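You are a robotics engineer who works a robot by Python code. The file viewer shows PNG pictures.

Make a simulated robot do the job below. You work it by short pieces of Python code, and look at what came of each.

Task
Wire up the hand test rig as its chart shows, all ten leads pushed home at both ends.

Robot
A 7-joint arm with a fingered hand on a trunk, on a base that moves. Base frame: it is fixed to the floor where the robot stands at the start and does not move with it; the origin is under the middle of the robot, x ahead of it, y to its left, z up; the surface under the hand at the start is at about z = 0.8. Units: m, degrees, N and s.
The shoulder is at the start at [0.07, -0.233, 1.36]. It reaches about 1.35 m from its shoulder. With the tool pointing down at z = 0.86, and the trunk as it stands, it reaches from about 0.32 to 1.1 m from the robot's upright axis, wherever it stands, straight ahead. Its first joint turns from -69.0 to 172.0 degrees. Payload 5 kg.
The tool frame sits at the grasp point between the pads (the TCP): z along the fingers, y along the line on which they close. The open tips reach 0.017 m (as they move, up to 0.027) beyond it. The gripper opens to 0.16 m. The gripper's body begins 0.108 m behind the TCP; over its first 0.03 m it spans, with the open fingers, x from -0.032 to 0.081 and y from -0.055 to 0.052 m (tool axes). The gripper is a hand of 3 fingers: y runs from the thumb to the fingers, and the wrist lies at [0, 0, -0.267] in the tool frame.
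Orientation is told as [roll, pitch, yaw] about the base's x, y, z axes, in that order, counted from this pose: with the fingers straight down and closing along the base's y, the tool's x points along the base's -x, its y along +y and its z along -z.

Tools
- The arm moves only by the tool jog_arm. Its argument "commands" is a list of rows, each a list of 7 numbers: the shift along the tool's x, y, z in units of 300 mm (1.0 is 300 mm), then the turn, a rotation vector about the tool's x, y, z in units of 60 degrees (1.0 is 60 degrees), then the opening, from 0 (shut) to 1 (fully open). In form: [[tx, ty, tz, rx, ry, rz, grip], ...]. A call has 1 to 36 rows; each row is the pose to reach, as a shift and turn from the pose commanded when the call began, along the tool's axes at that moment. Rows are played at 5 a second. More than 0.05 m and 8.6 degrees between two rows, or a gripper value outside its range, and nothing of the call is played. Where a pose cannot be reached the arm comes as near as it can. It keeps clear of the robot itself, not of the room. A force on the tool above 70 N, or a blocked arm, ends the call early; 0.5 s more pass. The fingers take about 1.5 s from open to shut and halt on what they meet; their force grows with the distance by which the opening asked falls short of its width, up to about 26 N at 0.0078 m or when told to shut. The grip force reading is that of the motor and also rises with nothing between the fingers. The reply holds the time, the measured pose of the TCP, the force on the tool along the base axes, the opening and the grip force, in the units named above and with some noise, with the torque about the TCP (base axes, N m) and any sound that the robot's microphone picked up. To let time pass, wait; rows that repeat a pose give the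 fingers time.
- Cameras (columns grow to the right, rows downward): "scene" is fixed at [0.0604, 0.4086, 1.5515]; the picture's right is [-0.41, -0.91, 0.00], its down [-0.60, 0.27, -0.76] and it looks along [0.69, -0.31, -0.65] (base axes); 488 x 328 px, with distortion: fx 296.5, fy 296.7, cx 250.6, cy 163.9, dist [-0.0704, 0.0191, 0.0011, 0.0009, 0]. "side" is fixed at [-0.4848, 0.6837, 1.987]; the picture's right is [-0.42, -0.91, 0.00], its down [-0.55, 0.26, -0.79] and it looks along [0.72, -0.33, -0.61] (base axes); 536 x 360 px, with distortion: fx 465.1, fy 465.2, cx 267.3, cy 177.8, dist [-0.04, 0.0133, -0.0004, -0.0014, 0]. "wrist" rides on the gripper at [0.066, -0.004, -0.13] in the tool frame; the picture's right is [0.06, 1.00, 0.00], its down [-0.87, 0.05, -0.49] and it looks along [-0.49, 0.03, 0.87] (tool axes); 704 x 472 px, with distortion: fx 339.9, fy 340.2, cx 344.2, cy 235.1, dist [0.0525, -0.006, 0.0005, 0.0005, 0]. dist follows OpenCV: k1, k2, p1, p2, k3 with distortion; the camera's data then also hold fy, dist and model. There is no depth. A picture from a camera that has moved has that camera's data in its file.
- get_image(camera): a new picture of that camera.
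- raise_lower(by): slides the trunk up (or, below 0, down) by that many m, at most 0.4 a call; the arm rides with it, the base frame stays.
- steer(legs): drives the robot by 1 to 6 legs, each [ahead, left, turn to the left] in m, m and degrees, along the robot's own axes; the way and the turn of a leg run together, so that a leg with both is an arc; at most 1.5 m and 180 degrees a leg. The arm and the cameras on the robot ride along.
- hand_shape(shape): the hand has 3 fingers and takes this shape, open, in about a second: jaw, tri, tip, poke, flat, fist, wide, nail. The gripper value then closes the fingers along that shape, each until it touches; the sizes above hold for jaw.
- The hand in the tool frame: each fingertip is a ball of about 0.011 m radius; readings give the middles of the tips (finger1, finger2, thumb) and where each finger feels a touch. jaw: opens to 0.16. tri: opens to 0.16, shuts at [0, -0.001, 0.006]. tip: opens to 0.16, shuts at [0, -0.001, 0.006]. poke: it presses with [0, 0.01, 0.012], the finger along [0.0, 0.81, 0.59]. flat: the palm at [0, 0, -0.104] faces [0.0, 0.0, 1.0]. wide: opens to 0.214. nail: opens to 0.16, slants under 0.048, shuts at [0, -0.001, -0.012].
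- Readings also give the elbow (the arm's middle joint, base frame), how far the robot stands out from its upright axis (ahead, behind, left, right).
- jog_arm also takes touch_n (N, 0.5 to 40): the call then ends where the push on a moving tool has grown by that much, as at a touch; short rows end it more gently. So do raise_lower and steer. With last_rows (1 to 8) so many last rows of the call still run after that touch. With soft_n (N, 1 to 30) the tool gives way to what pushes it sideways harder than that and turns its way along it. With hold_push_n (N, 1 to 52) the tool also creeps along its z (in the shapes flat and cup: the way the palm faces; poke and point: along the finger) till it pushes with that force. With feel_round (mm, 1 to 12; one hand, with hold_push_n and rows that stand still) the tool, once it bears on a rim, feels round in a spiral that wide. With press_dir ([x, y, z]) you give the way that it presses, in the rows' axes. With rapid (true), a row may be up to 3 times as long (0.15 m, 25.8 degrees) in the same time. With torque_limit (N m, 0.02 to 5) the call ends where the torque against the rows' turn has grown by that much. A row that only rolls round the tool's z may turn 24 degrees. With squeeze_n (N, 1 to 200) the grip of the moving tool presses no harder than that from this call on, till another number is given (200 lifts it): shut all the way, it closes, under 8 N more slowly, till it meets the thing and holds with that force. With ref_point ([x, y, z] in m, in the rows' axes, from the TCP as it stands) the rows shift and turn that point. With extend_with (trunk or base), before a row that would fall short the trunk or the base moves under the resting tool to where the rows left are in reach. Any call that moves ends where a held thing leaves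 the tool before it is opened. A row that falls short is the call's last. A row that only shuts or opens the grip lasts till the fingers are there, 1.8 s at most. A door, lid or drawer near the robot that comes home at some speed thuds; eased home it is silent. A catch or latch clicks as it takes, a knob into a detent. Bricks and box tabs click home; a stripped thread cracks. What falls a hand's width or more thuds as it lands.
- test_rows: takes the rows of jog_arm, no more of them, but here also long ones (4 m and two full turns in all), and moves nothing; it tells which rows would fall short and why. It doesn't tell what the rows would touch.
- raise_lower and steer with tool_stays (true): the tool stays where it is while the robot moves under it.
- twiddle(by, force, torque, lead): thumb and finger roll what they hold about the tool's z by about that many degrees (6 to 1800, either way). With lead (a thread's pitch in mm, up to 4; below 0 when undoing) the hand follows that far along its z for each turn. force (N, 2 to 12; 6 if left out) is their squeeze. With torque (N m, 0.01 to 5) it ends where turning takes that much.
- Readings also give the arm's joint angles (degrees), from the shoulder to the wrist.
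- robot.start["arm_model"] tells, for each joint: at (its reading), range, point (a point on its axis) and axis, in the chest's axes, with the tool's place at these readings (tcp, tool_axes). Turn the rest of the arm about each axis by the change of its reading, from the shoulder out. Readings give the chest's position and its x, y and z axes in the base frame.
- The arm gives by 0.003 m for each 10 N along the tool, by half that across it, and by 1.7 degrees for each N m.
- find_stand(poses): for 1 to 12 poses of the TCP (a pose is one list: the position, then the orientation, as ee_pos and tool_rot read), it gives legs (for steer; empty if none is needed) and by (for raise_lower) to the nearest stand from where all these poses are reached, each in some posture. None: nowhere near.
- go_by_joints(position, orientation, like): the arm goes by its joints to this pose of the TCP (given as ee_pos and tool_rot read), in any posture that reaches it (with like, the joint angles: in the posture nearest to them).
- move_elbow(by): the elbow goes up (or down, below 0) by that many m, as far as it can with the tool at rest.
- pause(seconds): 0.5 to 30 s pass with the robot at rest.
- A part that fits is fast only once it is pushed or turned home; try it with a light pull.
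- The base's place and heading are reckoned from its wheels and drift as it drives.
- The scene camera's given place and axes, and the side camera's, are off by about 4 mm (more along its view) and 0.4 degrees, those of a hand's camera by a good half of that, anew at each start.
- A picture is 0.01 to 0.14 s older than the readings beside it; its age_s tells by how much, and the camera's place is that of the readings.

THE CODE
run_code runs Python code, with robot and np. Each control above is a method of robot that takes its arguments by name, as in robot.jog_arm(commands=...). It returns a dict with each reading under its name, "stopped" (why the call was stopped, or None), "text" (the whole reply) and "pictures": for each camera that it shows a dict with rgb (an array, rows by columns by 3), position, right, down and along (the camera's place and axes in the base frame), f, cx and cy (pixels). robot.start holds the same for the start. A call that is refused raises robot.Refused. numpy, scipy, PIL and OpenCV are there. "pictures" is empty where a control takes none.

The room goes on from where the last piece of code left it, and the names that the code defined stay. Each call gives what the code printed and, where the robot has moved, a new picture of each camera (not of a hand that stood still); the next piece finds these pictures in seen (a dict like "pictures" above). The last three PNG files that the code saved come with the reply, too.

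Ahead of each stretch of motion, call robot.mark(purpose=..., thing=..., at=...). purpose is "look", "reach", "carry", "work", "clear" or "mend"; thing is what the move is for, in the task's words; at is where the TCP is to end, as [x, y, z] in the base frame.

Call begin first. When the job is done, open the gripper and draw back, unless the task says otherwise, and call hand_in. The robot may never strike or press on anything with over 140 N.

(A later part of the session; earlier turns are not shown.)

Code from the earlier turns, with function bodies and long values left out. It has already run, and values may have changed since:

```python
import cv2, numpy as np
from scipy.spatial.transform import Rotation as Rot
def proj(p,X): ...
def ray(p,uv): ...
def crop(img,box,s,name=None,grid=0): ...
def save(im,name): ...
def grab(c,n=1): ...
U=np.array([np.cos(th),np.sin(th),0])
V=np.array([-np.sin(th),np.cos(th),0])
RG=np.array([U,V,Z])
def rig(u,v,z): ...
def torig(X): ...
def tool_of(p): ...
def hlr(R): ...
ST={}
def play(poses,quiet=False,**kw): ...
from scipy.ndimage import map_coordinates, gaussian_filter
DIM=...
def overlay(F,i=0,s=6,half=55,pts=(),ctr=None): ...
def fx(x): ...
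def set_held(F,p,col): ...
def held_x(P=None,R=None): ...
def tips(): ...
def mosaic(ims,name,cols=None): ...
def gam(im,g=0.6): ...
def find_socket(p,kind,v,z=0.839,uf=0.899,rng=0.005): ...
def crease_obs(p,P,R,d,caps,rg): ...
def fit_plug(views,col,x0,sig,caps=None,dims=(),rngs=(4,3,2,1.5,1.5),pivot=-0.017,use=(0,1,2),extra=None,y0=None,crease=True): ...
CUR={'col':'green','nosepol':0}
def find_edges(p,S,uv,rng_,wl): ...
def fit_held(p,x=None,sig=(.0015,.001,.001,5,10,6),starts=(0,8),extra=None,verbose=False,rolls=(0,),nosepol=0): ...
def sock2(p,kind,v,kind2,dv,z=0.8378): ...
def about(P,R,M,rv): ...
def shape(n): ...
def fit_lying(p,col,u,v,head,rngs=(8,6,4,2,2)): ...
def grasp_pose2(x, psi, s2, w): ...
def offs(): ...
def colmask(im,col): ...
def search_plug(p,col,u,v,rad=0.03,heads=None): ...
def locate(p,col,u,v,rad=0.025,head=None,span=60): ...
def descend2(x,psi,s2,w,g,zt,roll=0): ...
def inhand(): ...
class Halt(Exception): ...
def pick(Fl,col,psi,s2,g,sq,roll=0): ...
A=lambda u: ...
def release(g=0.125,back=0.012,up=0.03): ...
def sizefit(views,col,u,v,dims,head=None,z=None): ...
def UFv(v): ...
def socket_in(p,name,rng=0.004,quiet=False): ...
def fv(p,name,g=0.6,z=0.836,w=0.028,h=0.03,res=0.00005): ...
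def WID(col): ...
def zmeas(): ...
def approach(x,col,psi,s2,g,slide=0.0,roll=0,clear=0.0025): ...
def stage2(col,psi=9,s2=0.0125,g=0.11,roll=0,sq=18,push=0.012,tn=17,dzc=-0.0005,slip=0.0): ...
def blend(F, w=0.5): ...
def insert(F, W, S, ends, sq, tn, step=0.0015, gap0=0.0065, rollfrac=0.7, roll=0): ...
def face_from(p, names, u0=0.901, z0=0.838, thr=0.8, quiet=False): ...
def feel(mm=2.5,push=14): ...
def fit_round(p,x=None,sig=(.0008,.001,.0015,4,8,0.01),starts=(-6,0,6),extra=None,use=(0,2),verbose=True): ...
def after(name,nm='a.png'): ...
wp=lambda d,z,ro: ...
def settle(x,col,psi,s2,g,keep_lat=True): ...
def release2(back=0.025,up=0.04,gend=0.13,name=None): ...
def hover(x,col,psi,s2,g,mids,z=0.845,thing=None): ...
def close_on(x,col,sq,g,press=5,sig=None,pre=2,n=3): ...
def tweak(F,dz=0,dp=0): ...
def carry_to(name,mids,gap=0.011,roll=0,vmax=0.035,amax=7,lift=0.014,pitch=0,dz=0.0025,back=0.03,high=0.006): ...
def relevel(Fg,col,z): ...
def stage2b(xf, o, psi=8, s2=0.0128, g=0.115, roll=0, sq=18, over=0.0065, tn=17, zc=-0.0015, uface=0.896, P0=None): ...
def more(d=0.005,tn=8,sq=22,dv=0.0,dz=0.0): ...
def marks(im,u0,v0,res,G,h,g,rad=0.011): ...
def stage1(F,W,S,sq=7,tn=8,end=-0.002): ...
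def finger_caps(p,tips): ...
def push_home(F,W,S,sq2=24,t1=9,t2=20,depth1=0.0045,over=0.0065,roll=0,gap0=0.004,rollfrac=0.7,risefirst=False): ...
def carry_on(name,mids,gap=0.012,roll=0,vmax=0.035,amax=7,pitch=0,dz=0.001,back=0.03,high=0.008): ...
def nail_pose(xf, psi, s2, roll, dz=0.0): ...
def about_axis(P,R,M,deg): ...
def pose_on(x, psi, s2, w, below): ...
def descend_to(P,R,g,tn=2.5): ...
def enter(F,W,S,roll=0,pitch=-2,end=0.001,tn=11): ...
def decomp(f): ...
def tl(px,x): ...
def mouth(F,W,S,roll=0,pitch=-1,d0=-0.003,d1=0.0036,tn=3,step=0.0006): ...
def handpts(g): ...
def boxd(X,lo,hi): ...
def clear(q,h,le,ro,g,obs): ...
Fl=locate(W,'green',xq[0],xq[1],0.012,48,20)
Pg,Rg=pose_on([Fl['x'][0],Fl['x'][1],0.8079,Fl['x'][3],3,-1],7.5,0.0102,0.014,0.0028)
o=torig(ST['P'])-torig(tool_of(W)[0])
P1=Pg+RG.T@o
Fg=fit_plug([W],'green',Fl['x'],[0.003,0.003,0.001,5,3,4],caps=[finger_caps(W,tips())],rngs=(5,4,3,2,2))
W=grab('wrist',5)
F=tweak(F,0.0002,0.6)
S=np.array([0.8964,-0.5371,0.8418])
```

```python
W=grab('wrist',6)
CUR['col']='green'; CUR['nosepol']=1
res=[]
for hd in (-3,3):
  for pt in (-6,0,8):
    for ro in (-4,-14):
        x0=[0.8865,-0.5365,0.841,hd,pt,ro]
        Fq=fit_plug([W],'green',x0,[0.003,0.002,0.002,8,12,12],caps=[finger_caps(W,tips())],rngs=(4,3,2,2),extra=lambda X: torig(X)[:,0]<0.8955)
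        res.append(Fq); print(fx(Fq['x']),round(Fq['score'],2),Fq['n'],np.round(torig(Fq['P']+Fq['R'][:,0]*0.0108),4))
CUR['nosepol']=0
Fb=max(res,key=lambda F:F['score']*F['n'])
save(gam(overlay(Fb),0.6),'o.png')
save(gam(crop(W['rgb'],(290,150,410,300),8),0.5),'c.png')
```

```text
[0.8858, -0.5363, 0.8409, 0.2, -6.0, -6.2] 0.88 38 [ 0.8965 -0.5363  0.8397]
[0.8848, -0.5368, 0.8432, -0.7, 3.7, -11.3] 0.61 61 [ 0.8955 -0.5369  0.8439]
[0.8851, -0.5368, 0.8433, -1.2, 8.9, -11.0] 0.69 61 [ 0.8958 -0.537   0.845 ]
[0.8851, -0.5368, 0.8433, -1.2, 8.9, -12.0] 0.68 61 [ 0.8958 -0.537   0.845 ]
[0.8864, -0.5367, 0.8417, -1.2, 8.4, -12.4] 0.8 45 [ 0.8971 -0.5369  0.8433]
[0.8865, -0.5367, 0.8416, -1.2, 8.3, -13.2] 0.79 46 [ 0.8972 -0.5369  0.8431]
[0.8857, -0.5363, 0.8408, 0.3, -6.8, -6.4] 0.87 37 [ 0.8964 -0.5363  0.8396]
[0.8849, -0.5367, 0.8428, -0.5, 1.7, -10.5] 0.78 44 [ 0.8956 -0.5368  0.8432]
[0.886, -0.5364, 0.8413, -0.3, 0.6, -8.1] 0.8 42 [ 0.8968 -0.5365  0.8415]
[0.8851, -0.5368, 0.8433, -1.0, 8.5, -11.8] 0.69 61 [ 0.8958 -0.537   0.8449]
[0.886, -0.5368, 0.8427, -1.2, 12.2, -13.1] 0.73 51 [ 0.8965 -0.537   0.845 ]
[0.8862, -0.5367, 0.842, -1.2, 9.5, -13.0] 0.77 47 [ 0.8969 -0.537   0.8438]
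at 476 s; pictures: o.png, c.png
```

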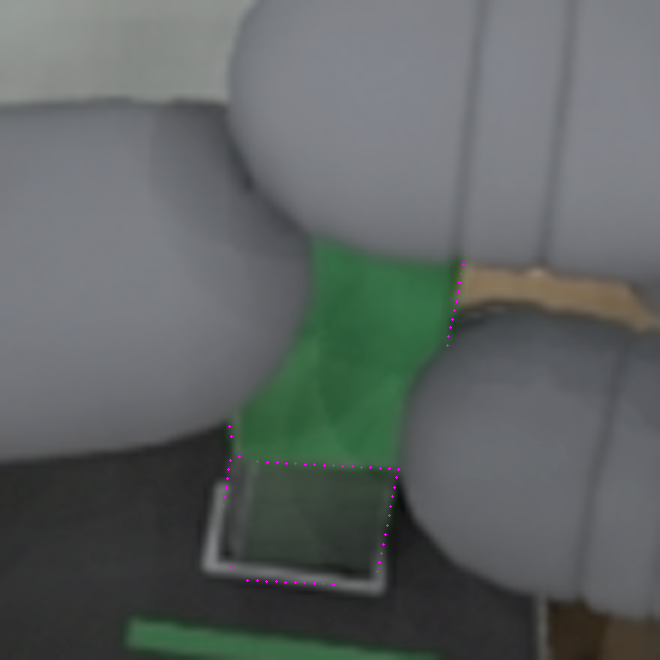

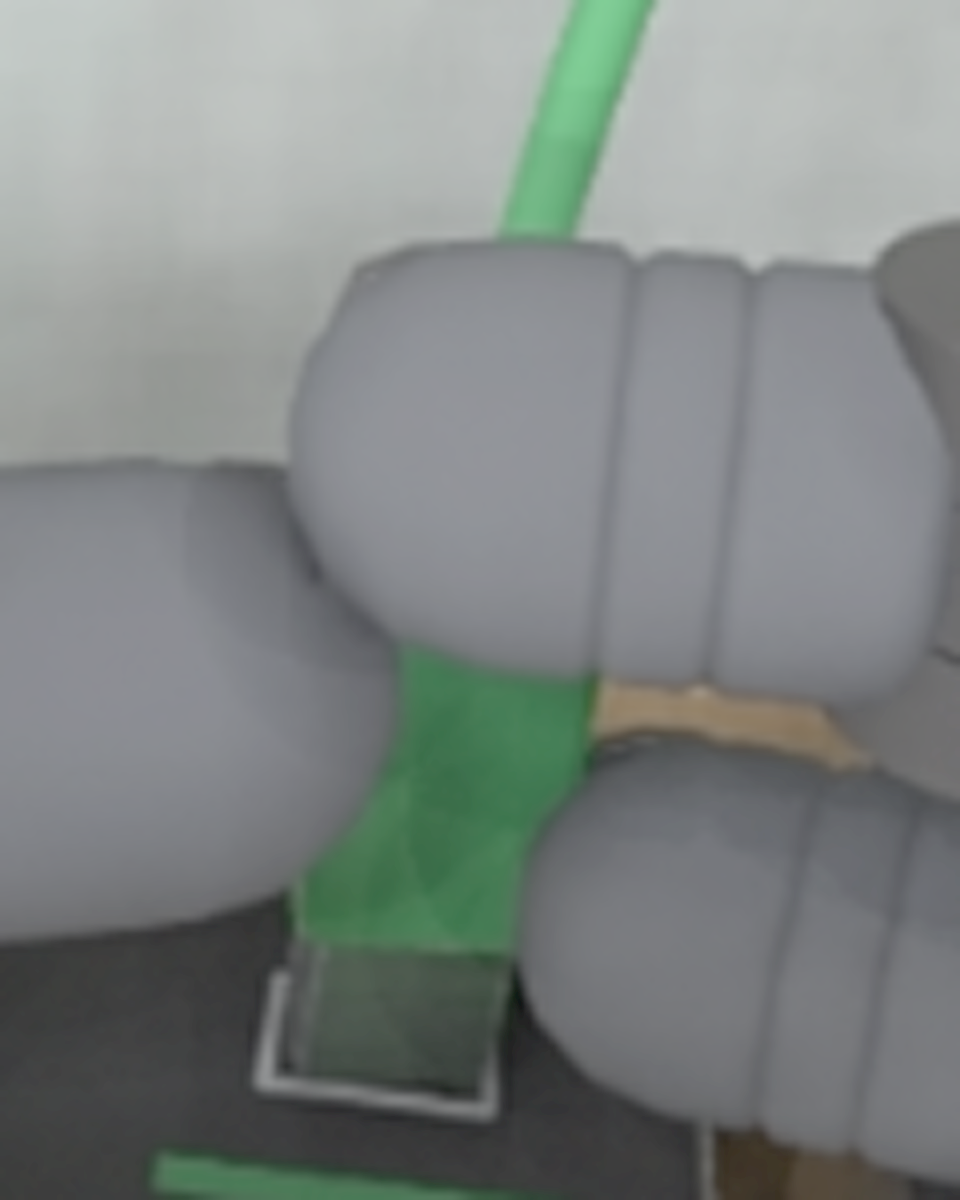

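```python
M=rig(0.886,-0.5367,0.8418)
robot.mark(purpose='mend',thing='level the green plug before its socket',at=[float(a) for a in ST['P']-0.003*U])
P0=ST['P'].copy(); Rr=ST['R'].copy()
rows=[(P0-0.0015*U,Rr,0.0),(P0-0.003*U,Rr,0.0)]
for a in (2,4,6):
    D=Rot.from_rotvec(U*np.radians(a)).as_matrix()
    rows.append((M+D@(P0-M)-0.003*U,D@Rr,0.0))
r=play(rows,touch_n=4)
W=grab('wrist',6)
CUR['nosepol']=1
res=[]
for pt in (-6,0,8):
    for ro in (0,-8):
        x0=[0.883,-0.5365,0.8415,0,pt,ro]
        Fq=fit_plug([W],'green',x0,[0.003,0.002,0.002,8,12,12],caps=[finger_caps(W,tips())],rngs=(4,3,2,2))
        res.append(Fq); print(fx(Fq['x']),round(Fq['score'],2),Fq['n'],np.round(torig(Fq['P']+Fq['R'][:,0]*0.0108),4))
CUR['nosepol']=0
Fb=max(res,key=lambda F:F['score']*F['n'])
print(tips()); socket_in(W,'S1in')
mosaic([gam(overlay(Fb),0.6),fv(W,'S1in',w=0.04,h=0.033,z=0.84)],'o.png',2)
```

```text
cam [ 0.8625 -0.5377  0.8392] ee [ 0.8635 -0.5383  0.8394] cmd [ 0.8623 -0.5379  0.8391] hlr [3.6, 4.2, 3.4] | 
   t=477.5 F(rig)=[-0.4  0.3  0.9] gap=0.0008 grip=18.4 > touch: [-, [-0.0107, 0.0099, 0.0001], [-0.0076, -0.0053, -0.002]]
[0.8823, -0.5362, 0.8418, -0.8, -1.6, -0.9] 0.73 59 [ 0.8931 -0.5364  0.8415]
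[0.8821, -0.5365, 0.8421, -1.1, -1.6, -4.2] 0.82 58 [ 0.8929 -0.5367  0.8418]
[0.8833, -0.536, 0.8407, -0.9, -1.0, -0.3] 0.72 59 [ 0.8941 -0.5362  0.8405]
[0.8832, -0.5362, 0.8408, -1.1, -1.0, -2.6] 0.8 59 [ 0.894  -0.5364  0.8406]
[0.8845, -0.5359, 0.8393, -1.3, -0.1, -2.0] 0.79 59 [ 0.8953 -0.5361  0.8393]
[0.8844, -0.5359, 0.8394, -1.3, -0.1, -2.9] 0.81 59 [ 0.8952 -0.5362  0.8393]
[[0.0147, 0.002, -0.0164], [-0.0156, 0.0167, -0.0098], [0.0002, -0.0134, -0.0131]]
socket S1in [ 0.8967 -0.5376  0.8422] in plane [ 0.8961 -0.5377  0.8429] match 0.71
at 478 s; pictures: scene, wrist, side, o.png
```

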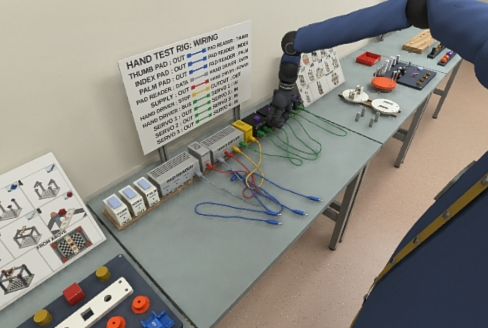

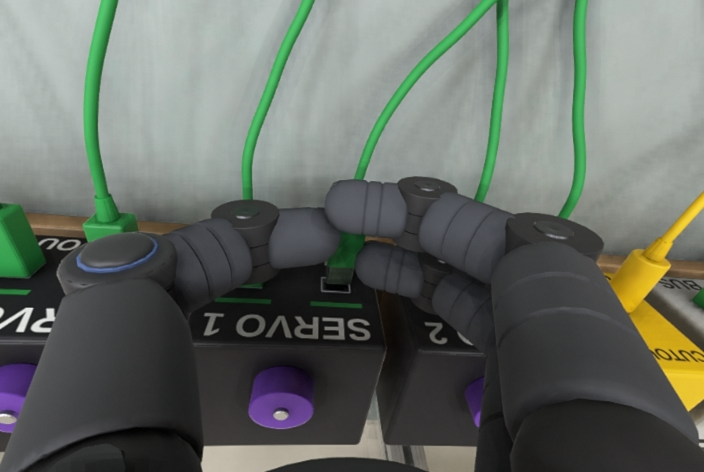

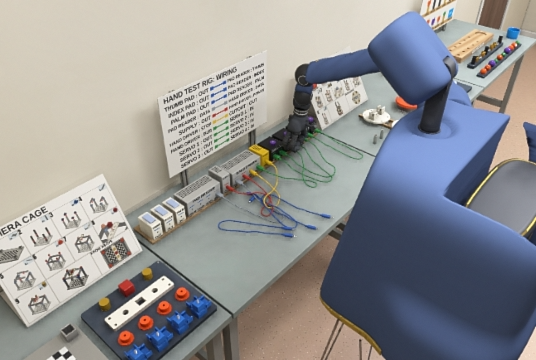

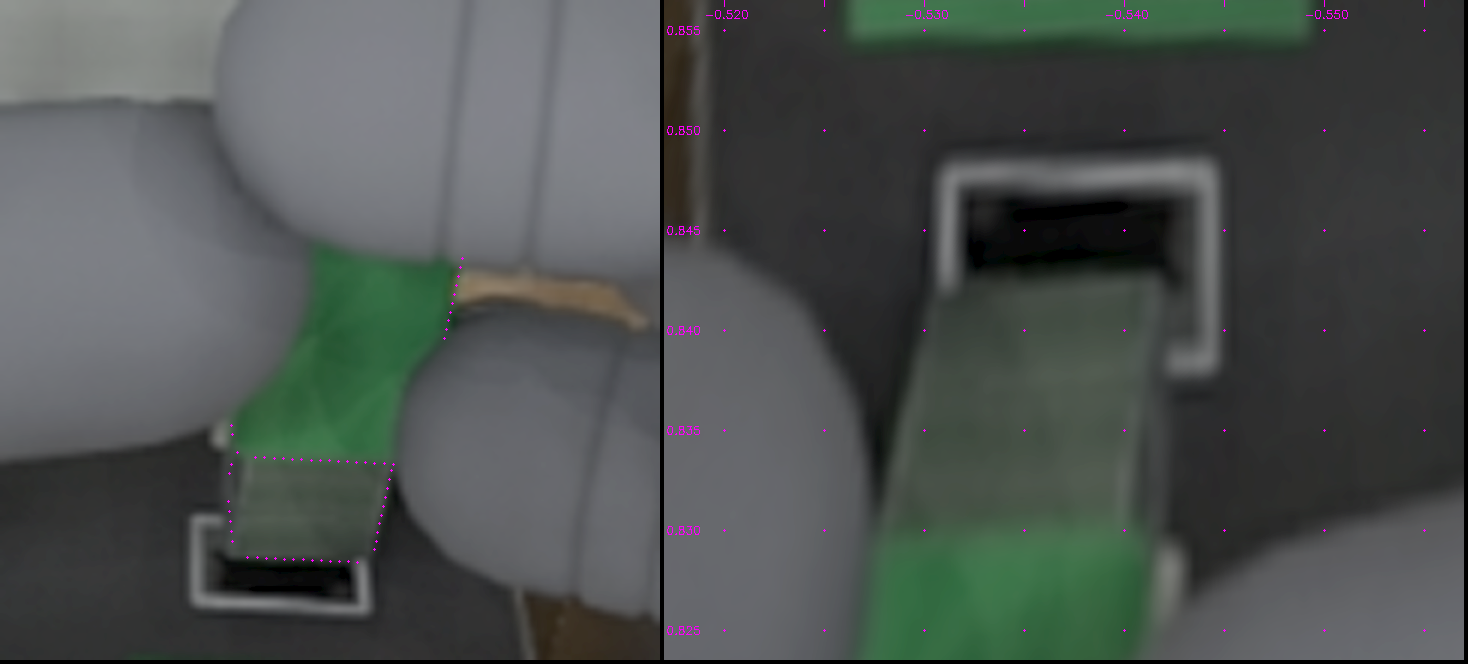

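```python
F=res[1]; F['d']=DIM['green']
S=np.array([0.8963,-0.5376,0.8421])
r=mouth(F,W,S,roll=-2.2,pitch=-1,d0=-0.0024,d1=0.0084,tn=3.5)
Wx=after('S1in'); print(tips())
```

```text
tool [4.7  4.8  5.19] [ 0.87651289 -0.53923936  0.83905066]
cam [ 0.8659 -0.5385  0.8407] ee [ 0.8672 -0.5388  0.8399] cmd [ 0.8659 -0.5385  0.8407] hlr [4.6, 4.9, 5.1] | stopped in row 9: the force on the tool changed by as much as was aske
   t=479.8 F(rig)=[-0.8  0.6  3.5] gap=0.0 grip=17.9 > touch: [-, [-0.01, 0.0089, -0.0004], [-0.0057, -0.0065, -0.0003]]
nose in by 0.3 mm (commanded)
[[0.0147, 0.002, -0.0164], [-0.0145, 0.016, -0.0092], [0.0003, -0.0125, -0.0112]]
at 480 s; pictures: scene, wrist, side, a.png
```

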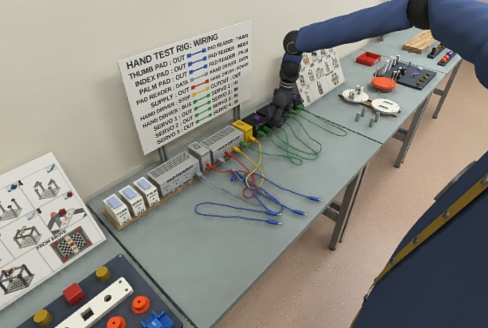

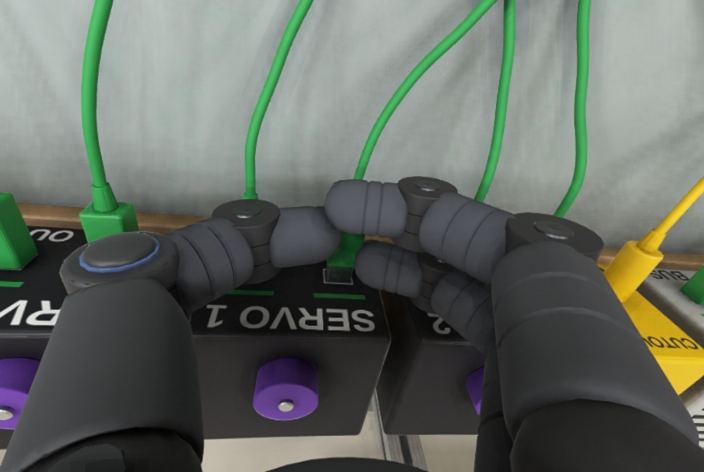

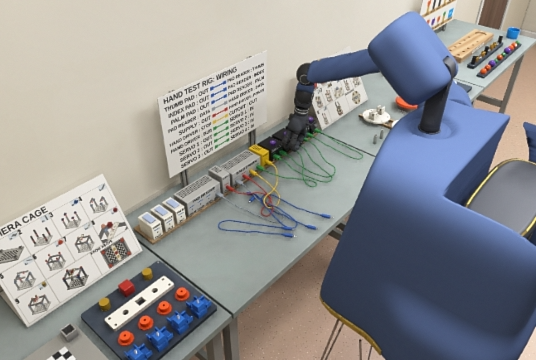

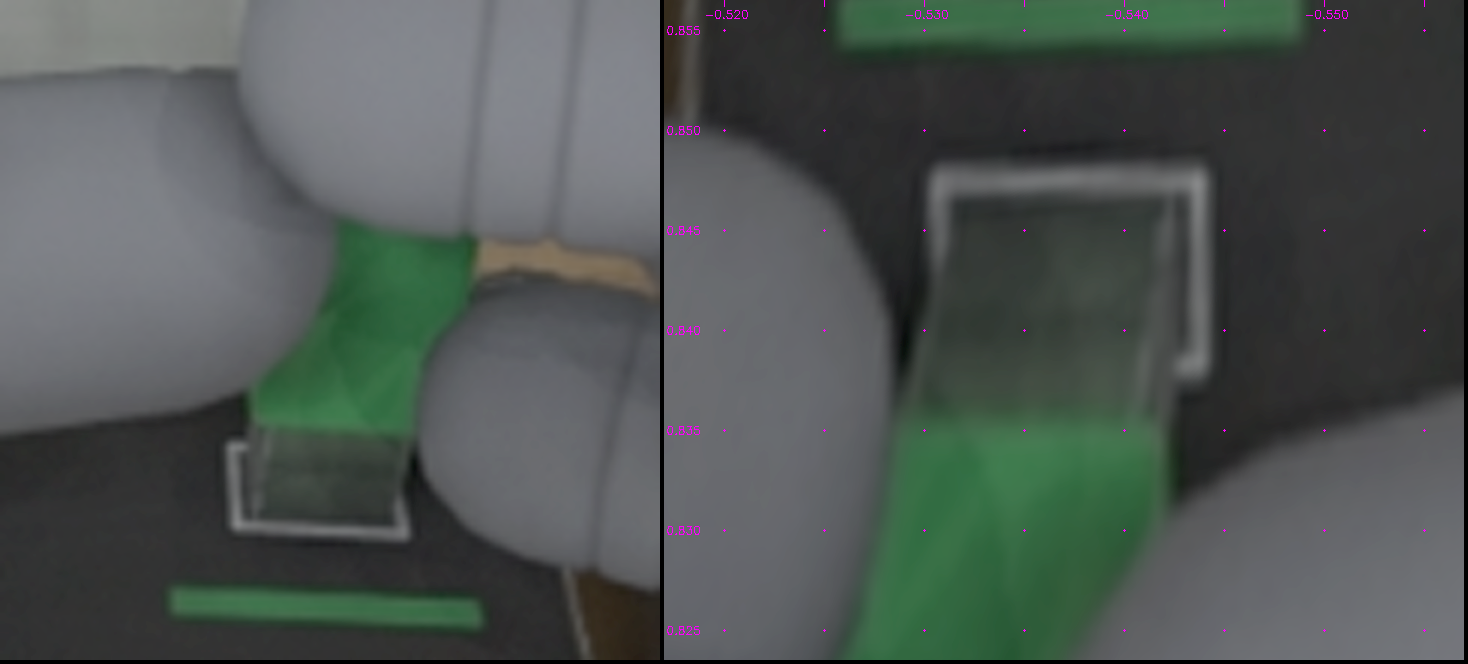

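```python
Wn=grab('wrist',8)
def cablew(p,rows):
    im=p['rgb'].astype(float); lin=(im/255)**2.2; out=[]
    Pt,Rt=tool_of(p); C=np.array(p['position'])
    for y in rows:
        seg=lin[y,330:395,0]; g=im[y,330:395,1]-im[y,330:395,0]; i=np.argmax(gaussian_filter(g,2))
        bgL=np.median(seg[max(0,i-14):i-9]); bgR=np.median(seg[i+9:i+14]); xs=np.arange(i-9,i+10); bg=bgL+(bgR-bgL)*(xs-i+11)/22
        fg=np.median(seg[i-2:i+3]); a=(bg-seg[xs])/(bg-fg); a=np.where(np.abs(xs-i)<=3,1,a)
        out.append((y,330+(a*xs).sum()/a.sum(),a.sum()))
    out=np.array(out); k=np.polyfit(out[:,0],out[:,1],1); w=out[:,2].mean()/np.hypot(1,k[0])
    d=ray(p,np.array([out[:,1].mean(),out[:,0].mean()])); d=d/(d@np.array(p['along']))
    return w,C,d
w0,C0,d0=cablew(Fg['W'],range(160,176)); dep0=(0.8062-C0[2])/d0[2]; print(w0,dep0,w0*dep0/340)
for p in (W,Wn):
    w,C_,d=cablew(p,range(160,176)); dep=dep0*w0/w; print(w,dep,torig(C_+d*dep))
mosaic([gam(crop(p['rgb'],(310,140,400,300),6),0.6) for p in (Fg['W'],W,Wn)],'c.png',3)
```

```text
15.589401520741173 0.13035015995420607 0.005976708770055751
10.176025957250406 0.19969298332725852 [ 0.86352781 -0.52357717  0.7767009 ]
9.807934512293876 0.2071874541241908 [ 0.87024481 -0.52135234  0.77170189]
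at 480 s; pictures: c.png
```

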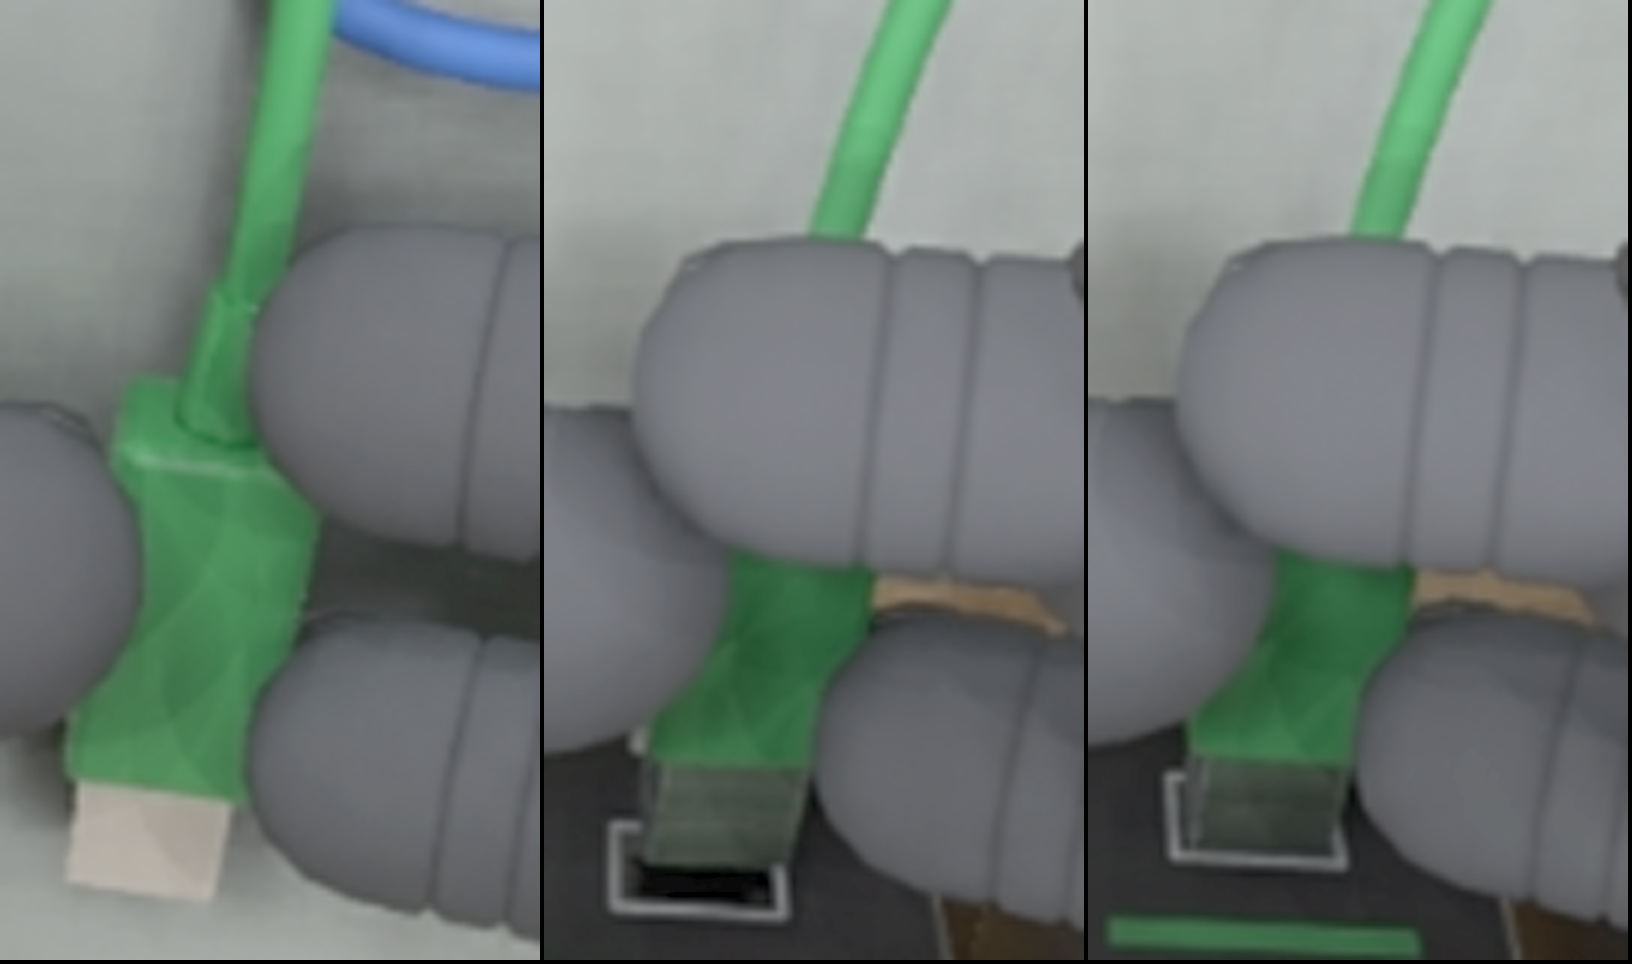

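```python
def cablew(p,rows,c0=330,c1=395):
    im=p['rgb'].astype(float); out=[]
    for y in rows:
        s=im[y,c0:c1]; g=(s[:,1]-s[:,0])/(s[:,1]+s[:,0]); i=np.argmax(gaussian_filter(g,2))
        bg=np.median(np.r_[g[max(0,i-14):i-9],g[i+9:i+14]]); fg=np.median(g[i-1:i+2]); xs=np.arange(i-9,i+10); a=np.clip((g[xs]-bg)/(fg-bg),0,1)
        out.append((y,c0+(a*xs).sum()/a.sum(),a.sum()))
    out=np.array(out); k=np.polyfit(out[:,0],out[:,1],1); w=out[:,2].mean()/np.hypot(1,k[0])
    d=ray(p,np.array([out[:,1].mean(),out[:,0].mean()])); d=d/(d@np.array(p['along']))
    return w,np.array(p['position']),d
w0,C0,d0=cablew(Fg['W'],range(160,176)); dep0=(0.8062-C0[2])/d0[2]; print(w0,dep0,w0*dep0/340)
for p in (W,Wn):
    w,C_,d=cablew(p,range(160,176)); dep=dep0*w0/w; print(w,dep,torig(C_+d*dep))
# neighbour's cable (level plug, z~0.841 just behind the relief) as a second reference
w1,C1,d1=cablew(Wn,range(178,190),225,280); dep1=(0.8412-C1[2])/d1[2]; print(w1,dep1,w1*dep1/340,torig(C1+d1*dep1))
w,C_,d=cablew(Wn,range(160,176)); dep=dep1*w1/w; print(torig(C_+d*dep))
```

```text
10.382797651667282 0.1303431832859167 0.00398037322744663
9.148803422938776 0.14792392346507963 [ 0.84396536 -0.53141502  0.82515679]
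9.075982101762296 0.14911079397887717 [ 0.84792726 -0.53228557  0.82551906]
9.541942214138285 0.13213842785083466 0.0037084036553521917 [ 0.85298097 -0.57736387  0.8412    ]
[ 0.84401133 -0.53419857  0.83496064]
at 480 s; pictures: none, as the robot has not moved
```

```python
M=rig(0.8968,-0.5372,0.8422)
P0=ST['P'].copy(); Rr=ST['R'].copy(); rows=[]
for a in (2.5,5,7,9):
    D=Rot.from_rotvec(V*np.radians(a)).as_matrix()
    rows.append((M+D@(P0-M),D@Rr,0.0))
print(torig(rows[-1][0]),hlr(rows[-1][1]))
r=play(rows+rows[-1:]*2)
Wn=after('S1in'); print(tips())
w,C_,d=cablew(Wn,range(160,176)); print(w,torig(C_+d*dep0*w0/w),torig(C_+d*dep1*w1/w))
```

```text
[ 0.86609854 -0.53852424  0.84556695] [ 4.64 -4.04  5.85]
cam [ 0.8667 -0.5388  0.8453] ee [ 0.8681 -0.538   0.8432] cmd [ 0.8661 -0.5385  0.8456] hlr [4.6, -3.9, 6.1] | 
   t=481.3 F(rig)=[-0.1  0.   1.3] gap=0.0 grip=18.1 > mean force: [-0.98, -0.03, 1.05] > touch: [-, [-0.0096, 0.0088, 0.0001], [-0.0074, -0.0053, -0.0008]]
[[0.0147, 0.002, -0.0164], [-0.0144, 0.0149, -0.0097], [0.0003, -0.0125, -0.0112]]
8.673353510813987 [ 0.84828958 -0.53192763  0.82628631] [ 0.84575896 -0.53391444  0.83667988]
at 481 s; pictures: scene, wrist, side, a.png
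```

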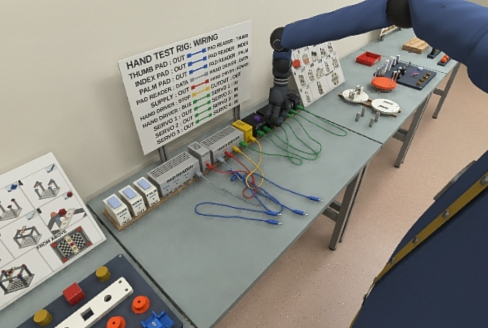

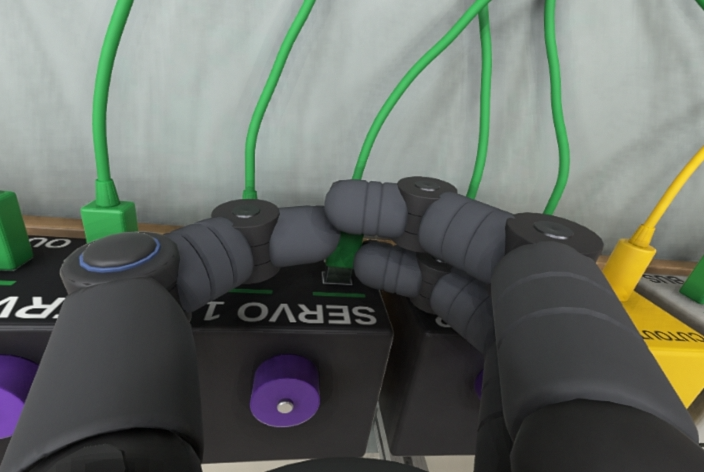

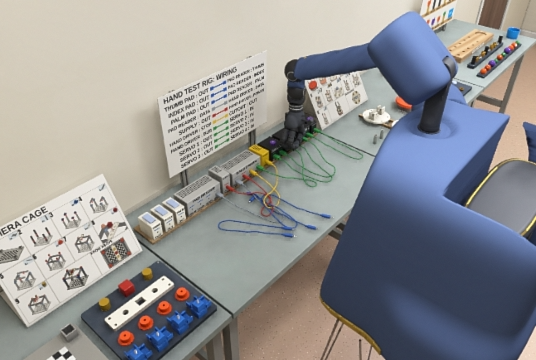

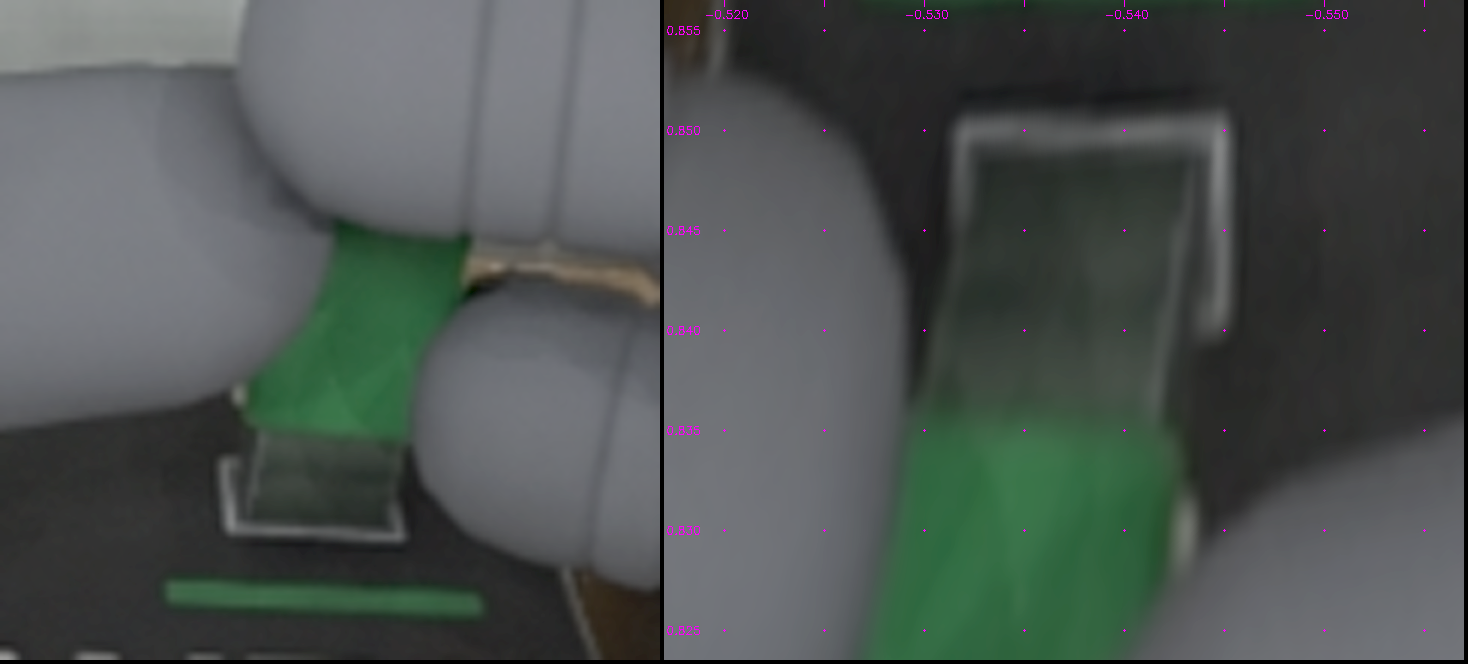

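```python
P0=ST['P'].copy(); Rr=ST['R'].copy()
robot.mark(purpose='work',thing='push the green plug into its socket',at=[float(a) for a in P0+0.008*U])
r=play([(P0+u*U,Rr,0.0) for u in np.arange(0.0006,0.0067,0.0006)],touch_n=4)
Wn=after('S1in'); print(tips())
```

```text
cam [ 0.8679 -0.5381  0.8431] ee [ 0.8686 -0.5382  0.8434] cmd [ 0.8679 -0.5381  0.8431] hlr [4.8, -4.0, 6.0] | stopped in row 4: the force on the tool changed by as much as was aske
   t=482.7 F(rig)=[-1.9  0.9 -0.1] gap=0.0 grip=18.2 > touch: [-, [-0.0099, 0.0088, -0.0009], [-0.0069, -0.0069, -0.0005]]
[[0.0147, 0.002, -0.0164], [-0.0151, 0.0146, -0.0107], [0.0003, -0.0125, -0.0112]]
at 483 s; pictures: scene, wrist, side, a.png
```

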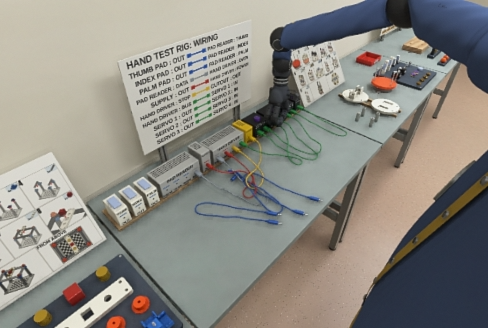

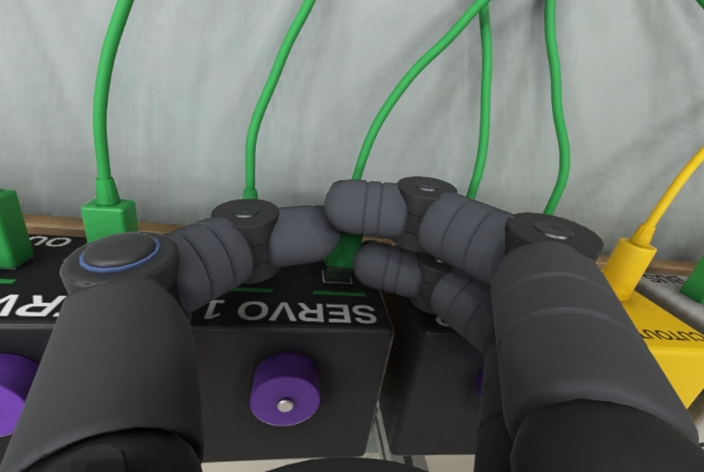

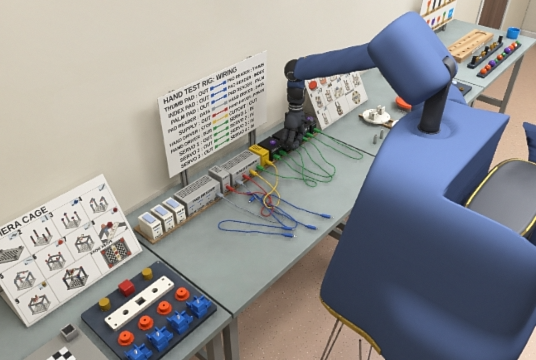

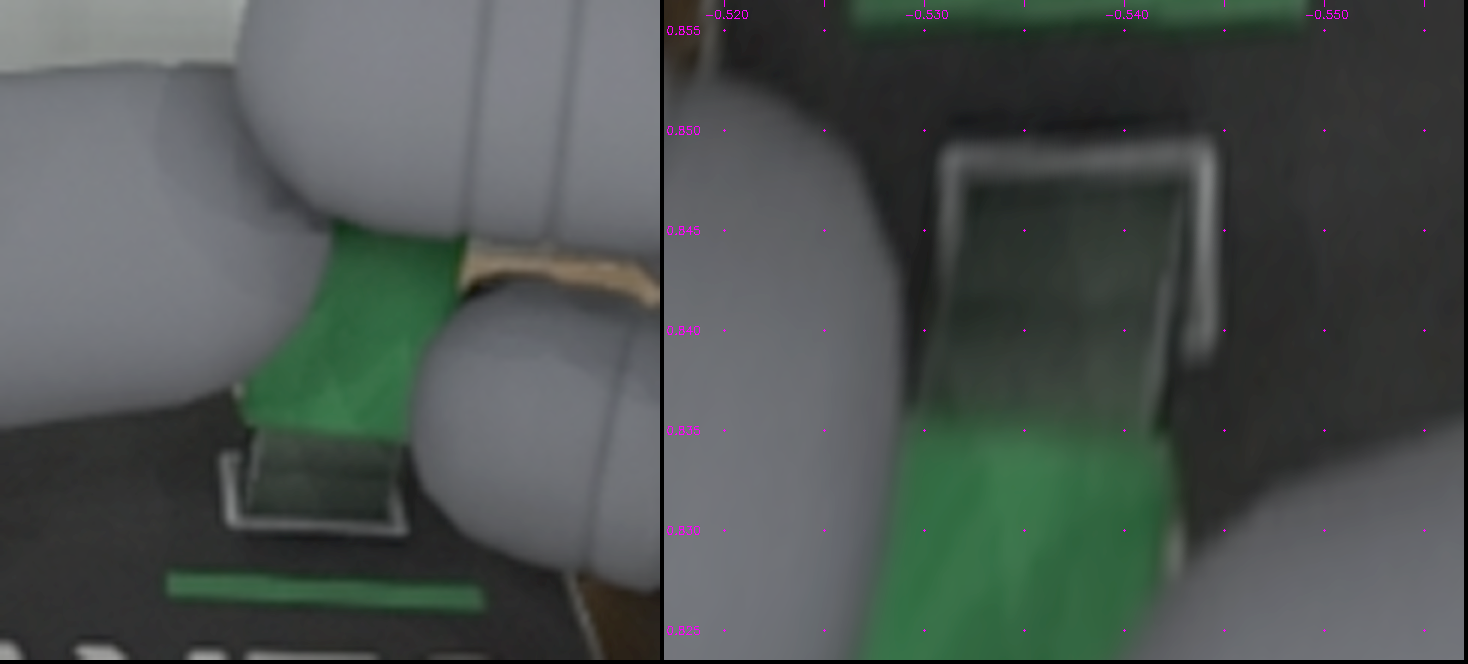

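```python
Wn=grab('wrist',10)
Sx,c=socket_in(Wn,'S1in')
def line_err(p,A_,B_,px):
    a,b=proj(p,A_),proj(p,B_); d=(b-a)/np.linalg.norm(b-a); return (np.array(px)-a)@np.array([-d[1],d[0]])
save(gam(crop(Wn['rgb'],(310,225,380,300),14,grid=5),0.4),'c.png')
CUR['nosepol']=1
for dep in (0.001,0.0025):
  for pt in (-8,0,8,16):
    Mz=np.array([0.8961,Sx[1],0.8430]); Rp=Rot.from_euler('xyz',[0,-pt,0],degrees=True).as_matrix()
    fr=Mz-Rp@np.array([0.0108-dep,0,0])
    Fq=fit_plug([Wn],'green',list(fr)+[0,pt,0],[0.002,0.0005,0.0004,8,10,8],caps=[finger_caps(Wn,tips())],rngs=(3,3,2,2),pivot=0.009,extra=lambda X: torig(X)[:,0]<0.8945)
    print(fx(Fq['x']),round(Fq['score'],2),Fq['n'],np.round(torig(Fq['P']+Fq['R'][:,0]*0.0108),4))
CUR['nosepol']=0
```

```text
socket S1in [ 0.897  -0.5372  0.8422] in plane [ 0.8961 -0.5375  0.8436] match 0.59
[0.8871, -0.5372, 0.8443, 0.8, -7.2, 2.8] 0.77 25 [ 0.8978 -0.537   0.8429]
[0.8878, -0.537, 0.8436, -0.1, -3.3, 2.0] 0.76 26 [ 0.8986 -0.5371  0.843 ]
[0.8863, -0.5368, 0.8418, -2.3, 7.1, -2.8] 0.28 25 [ 0.8971 -0.5373  0.8431]
[0.8866, -0.5366, 0.8406, -4.4, 14.2, -1.5] 0.29 24 [ 0.897  -0.5374  0.8432]
[0.8878, -0.537, 0.8436, -0.0, -4.0, 2.2] 0.79 25 [ 0.8985 -0.5371  0.8428]
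[0.8883, -0.5369, 0.8432, -0.6, -0.7, 2.5] 0.8 24 [ 0.8991 -0.537   0.843 ]
[0.889, -0.5368, 0.8427, -1.4, 3.2, 1.8] 0.81 24 [ 0.8997 -0.5371  0.8432]
[0.8895, -0.5369, 0.8422, -2.4, 6.9, -0.6] 0.73 24 [ 0.9002 -0.5373  0.8435]
at 483 s; pictures: c.png
```

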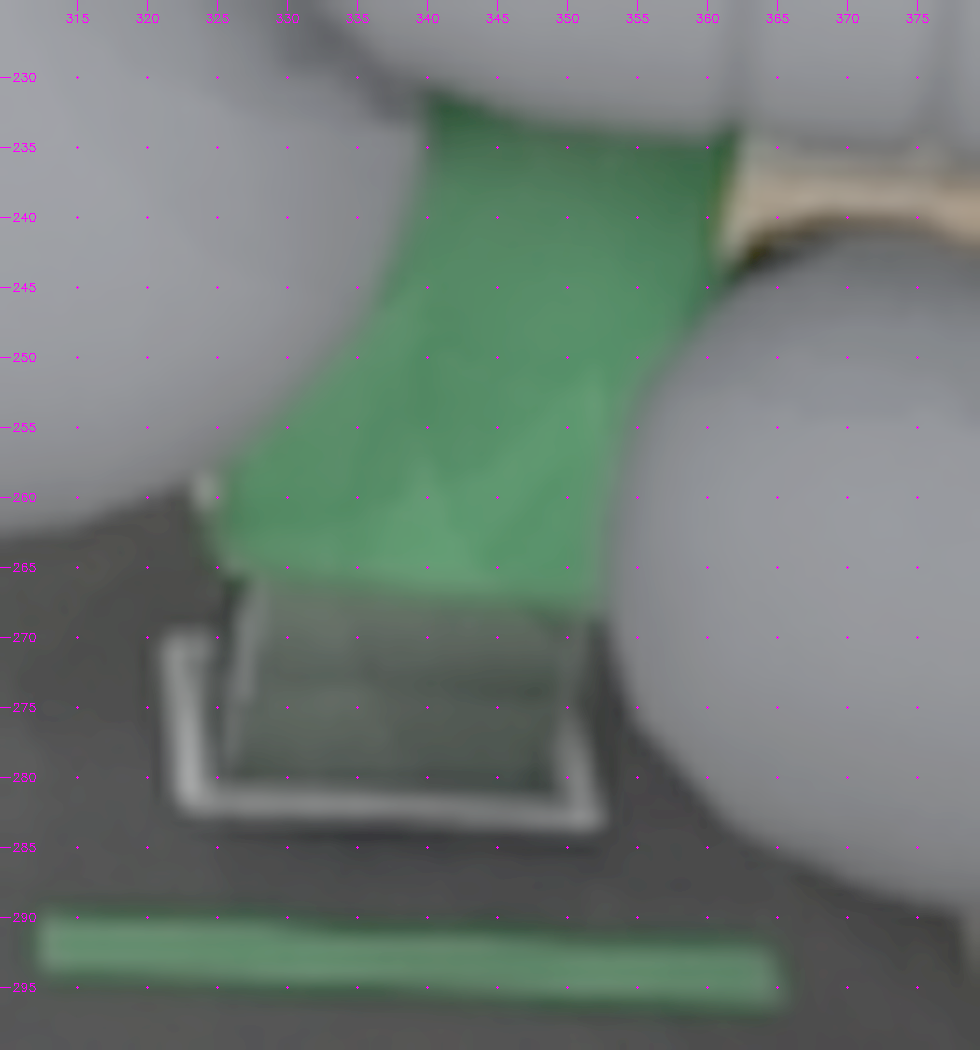

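```python
M=rig(0.8961,-0.5373,0.8428)
P0=ST['P'].copy(); Rr=ST['R'].copy(); rows=[]
for k,u in enumerate(np.arange(0.0005,0.0051,0.0005)):
    D=Rot.from_rotvec(-U*np.radians(min(2,0.7*(k+1)))).as_matrix()
    rows.append((M+D@(P0-M)+u*U,D@Rr,0.0))
r=play(rows,touch_n=8)
Wn=after('S1in'); print(tips())
```

```text
cam [ 0.8707 -0.5389  0.8439] ee [ 0.8713 -0.5379  0.8432] cmd [ 0.8729 -0.5381  0.8431] hlr [4.6, -4.3, 4.2] | 
   t=485.0 F(rig)=[-5.4  0.9 -0.4] gap=0.0 grip=17.9 > touch: [-, [-0.0102, 0.0094, -0.0012], [-0.0069, -0.0057, -0.0006]]
[[0.0147, 0.002, -0.0164], [-0.0151, 0.0146, -0.0107], [0.0003, -0.0142, -0.0118]]
at 485 s; pictures: scene, wrist, side, a.png
```

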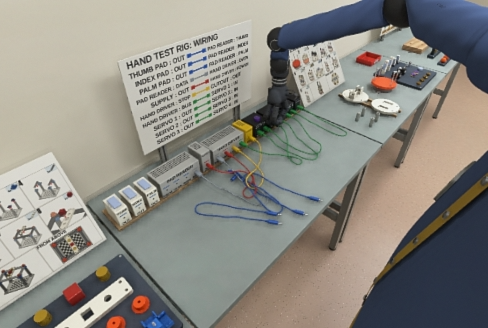

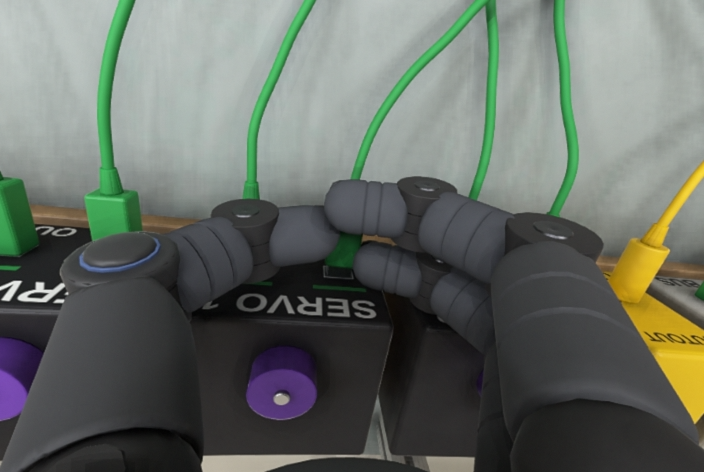

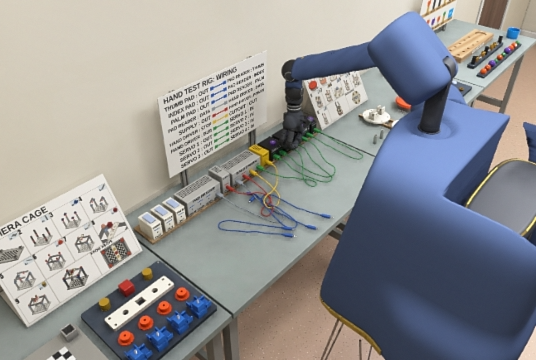

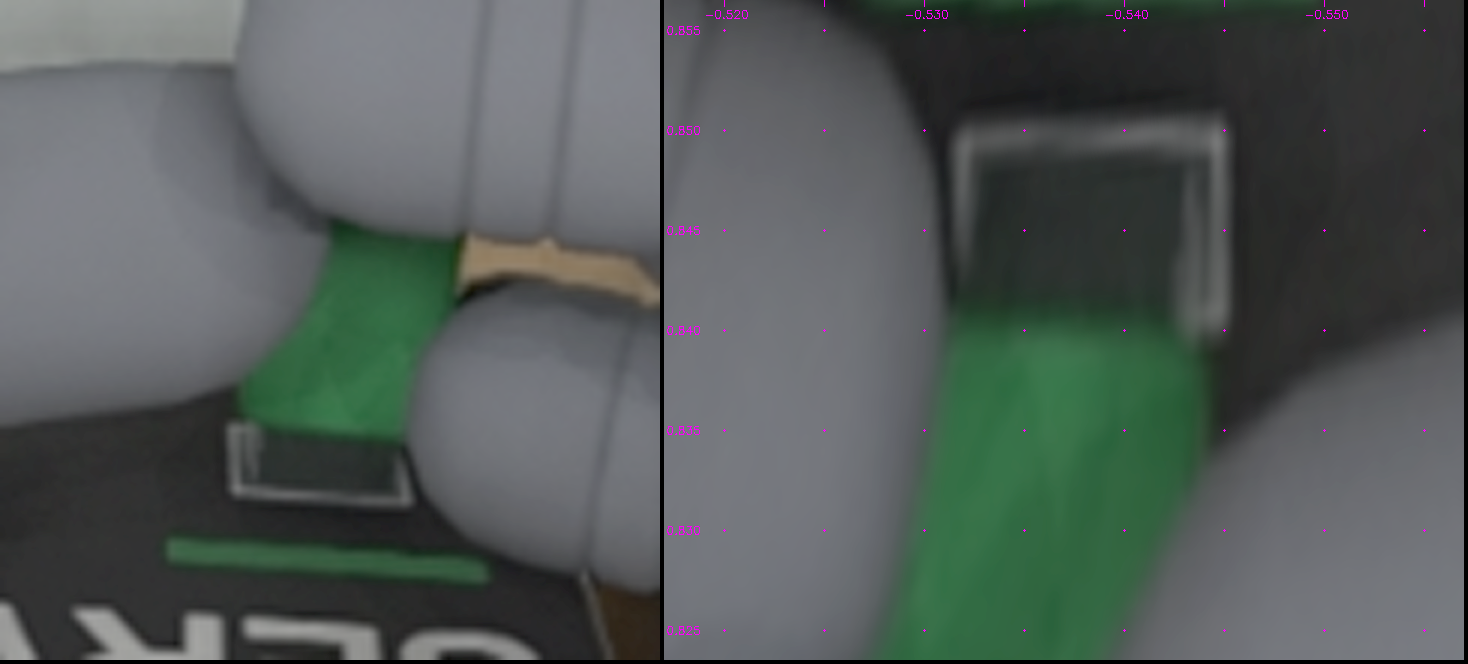

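```python
P0=ST['P'].copy(); Rr=ST['R'].copy()
r=play([(P0+u*U,Rr,0.0) for u in np.arange(0.0005,0.0036,0.0005)],touch_n=5)
Wn=after('S1in'); print(tips(),'snap' in r['text'])
```

```text
cam [ 0.8738 -0.539   0.8441] ee [ 0.8756 -0.539   0.8442] cmd [ 0.8764 -0.5381  0.8431] hlr [4.7, -4.4, 4.2] | 
   t=486.7 F(rig)=[-5.3  1.6  1.5] gap=0.0 grip=17.9 > touch: [-, [-0.0097, 0.0095, -0.001], [-0.0074, -0.0057, 0.0001]]
[[0.0147, 0.002, -0.0164], [-0.0151, 0.0146, -0.0107], [-0.0006, -0.0139, -0.0113]] False
at 487 s; pictures: scene, wrist, side, a.png
```

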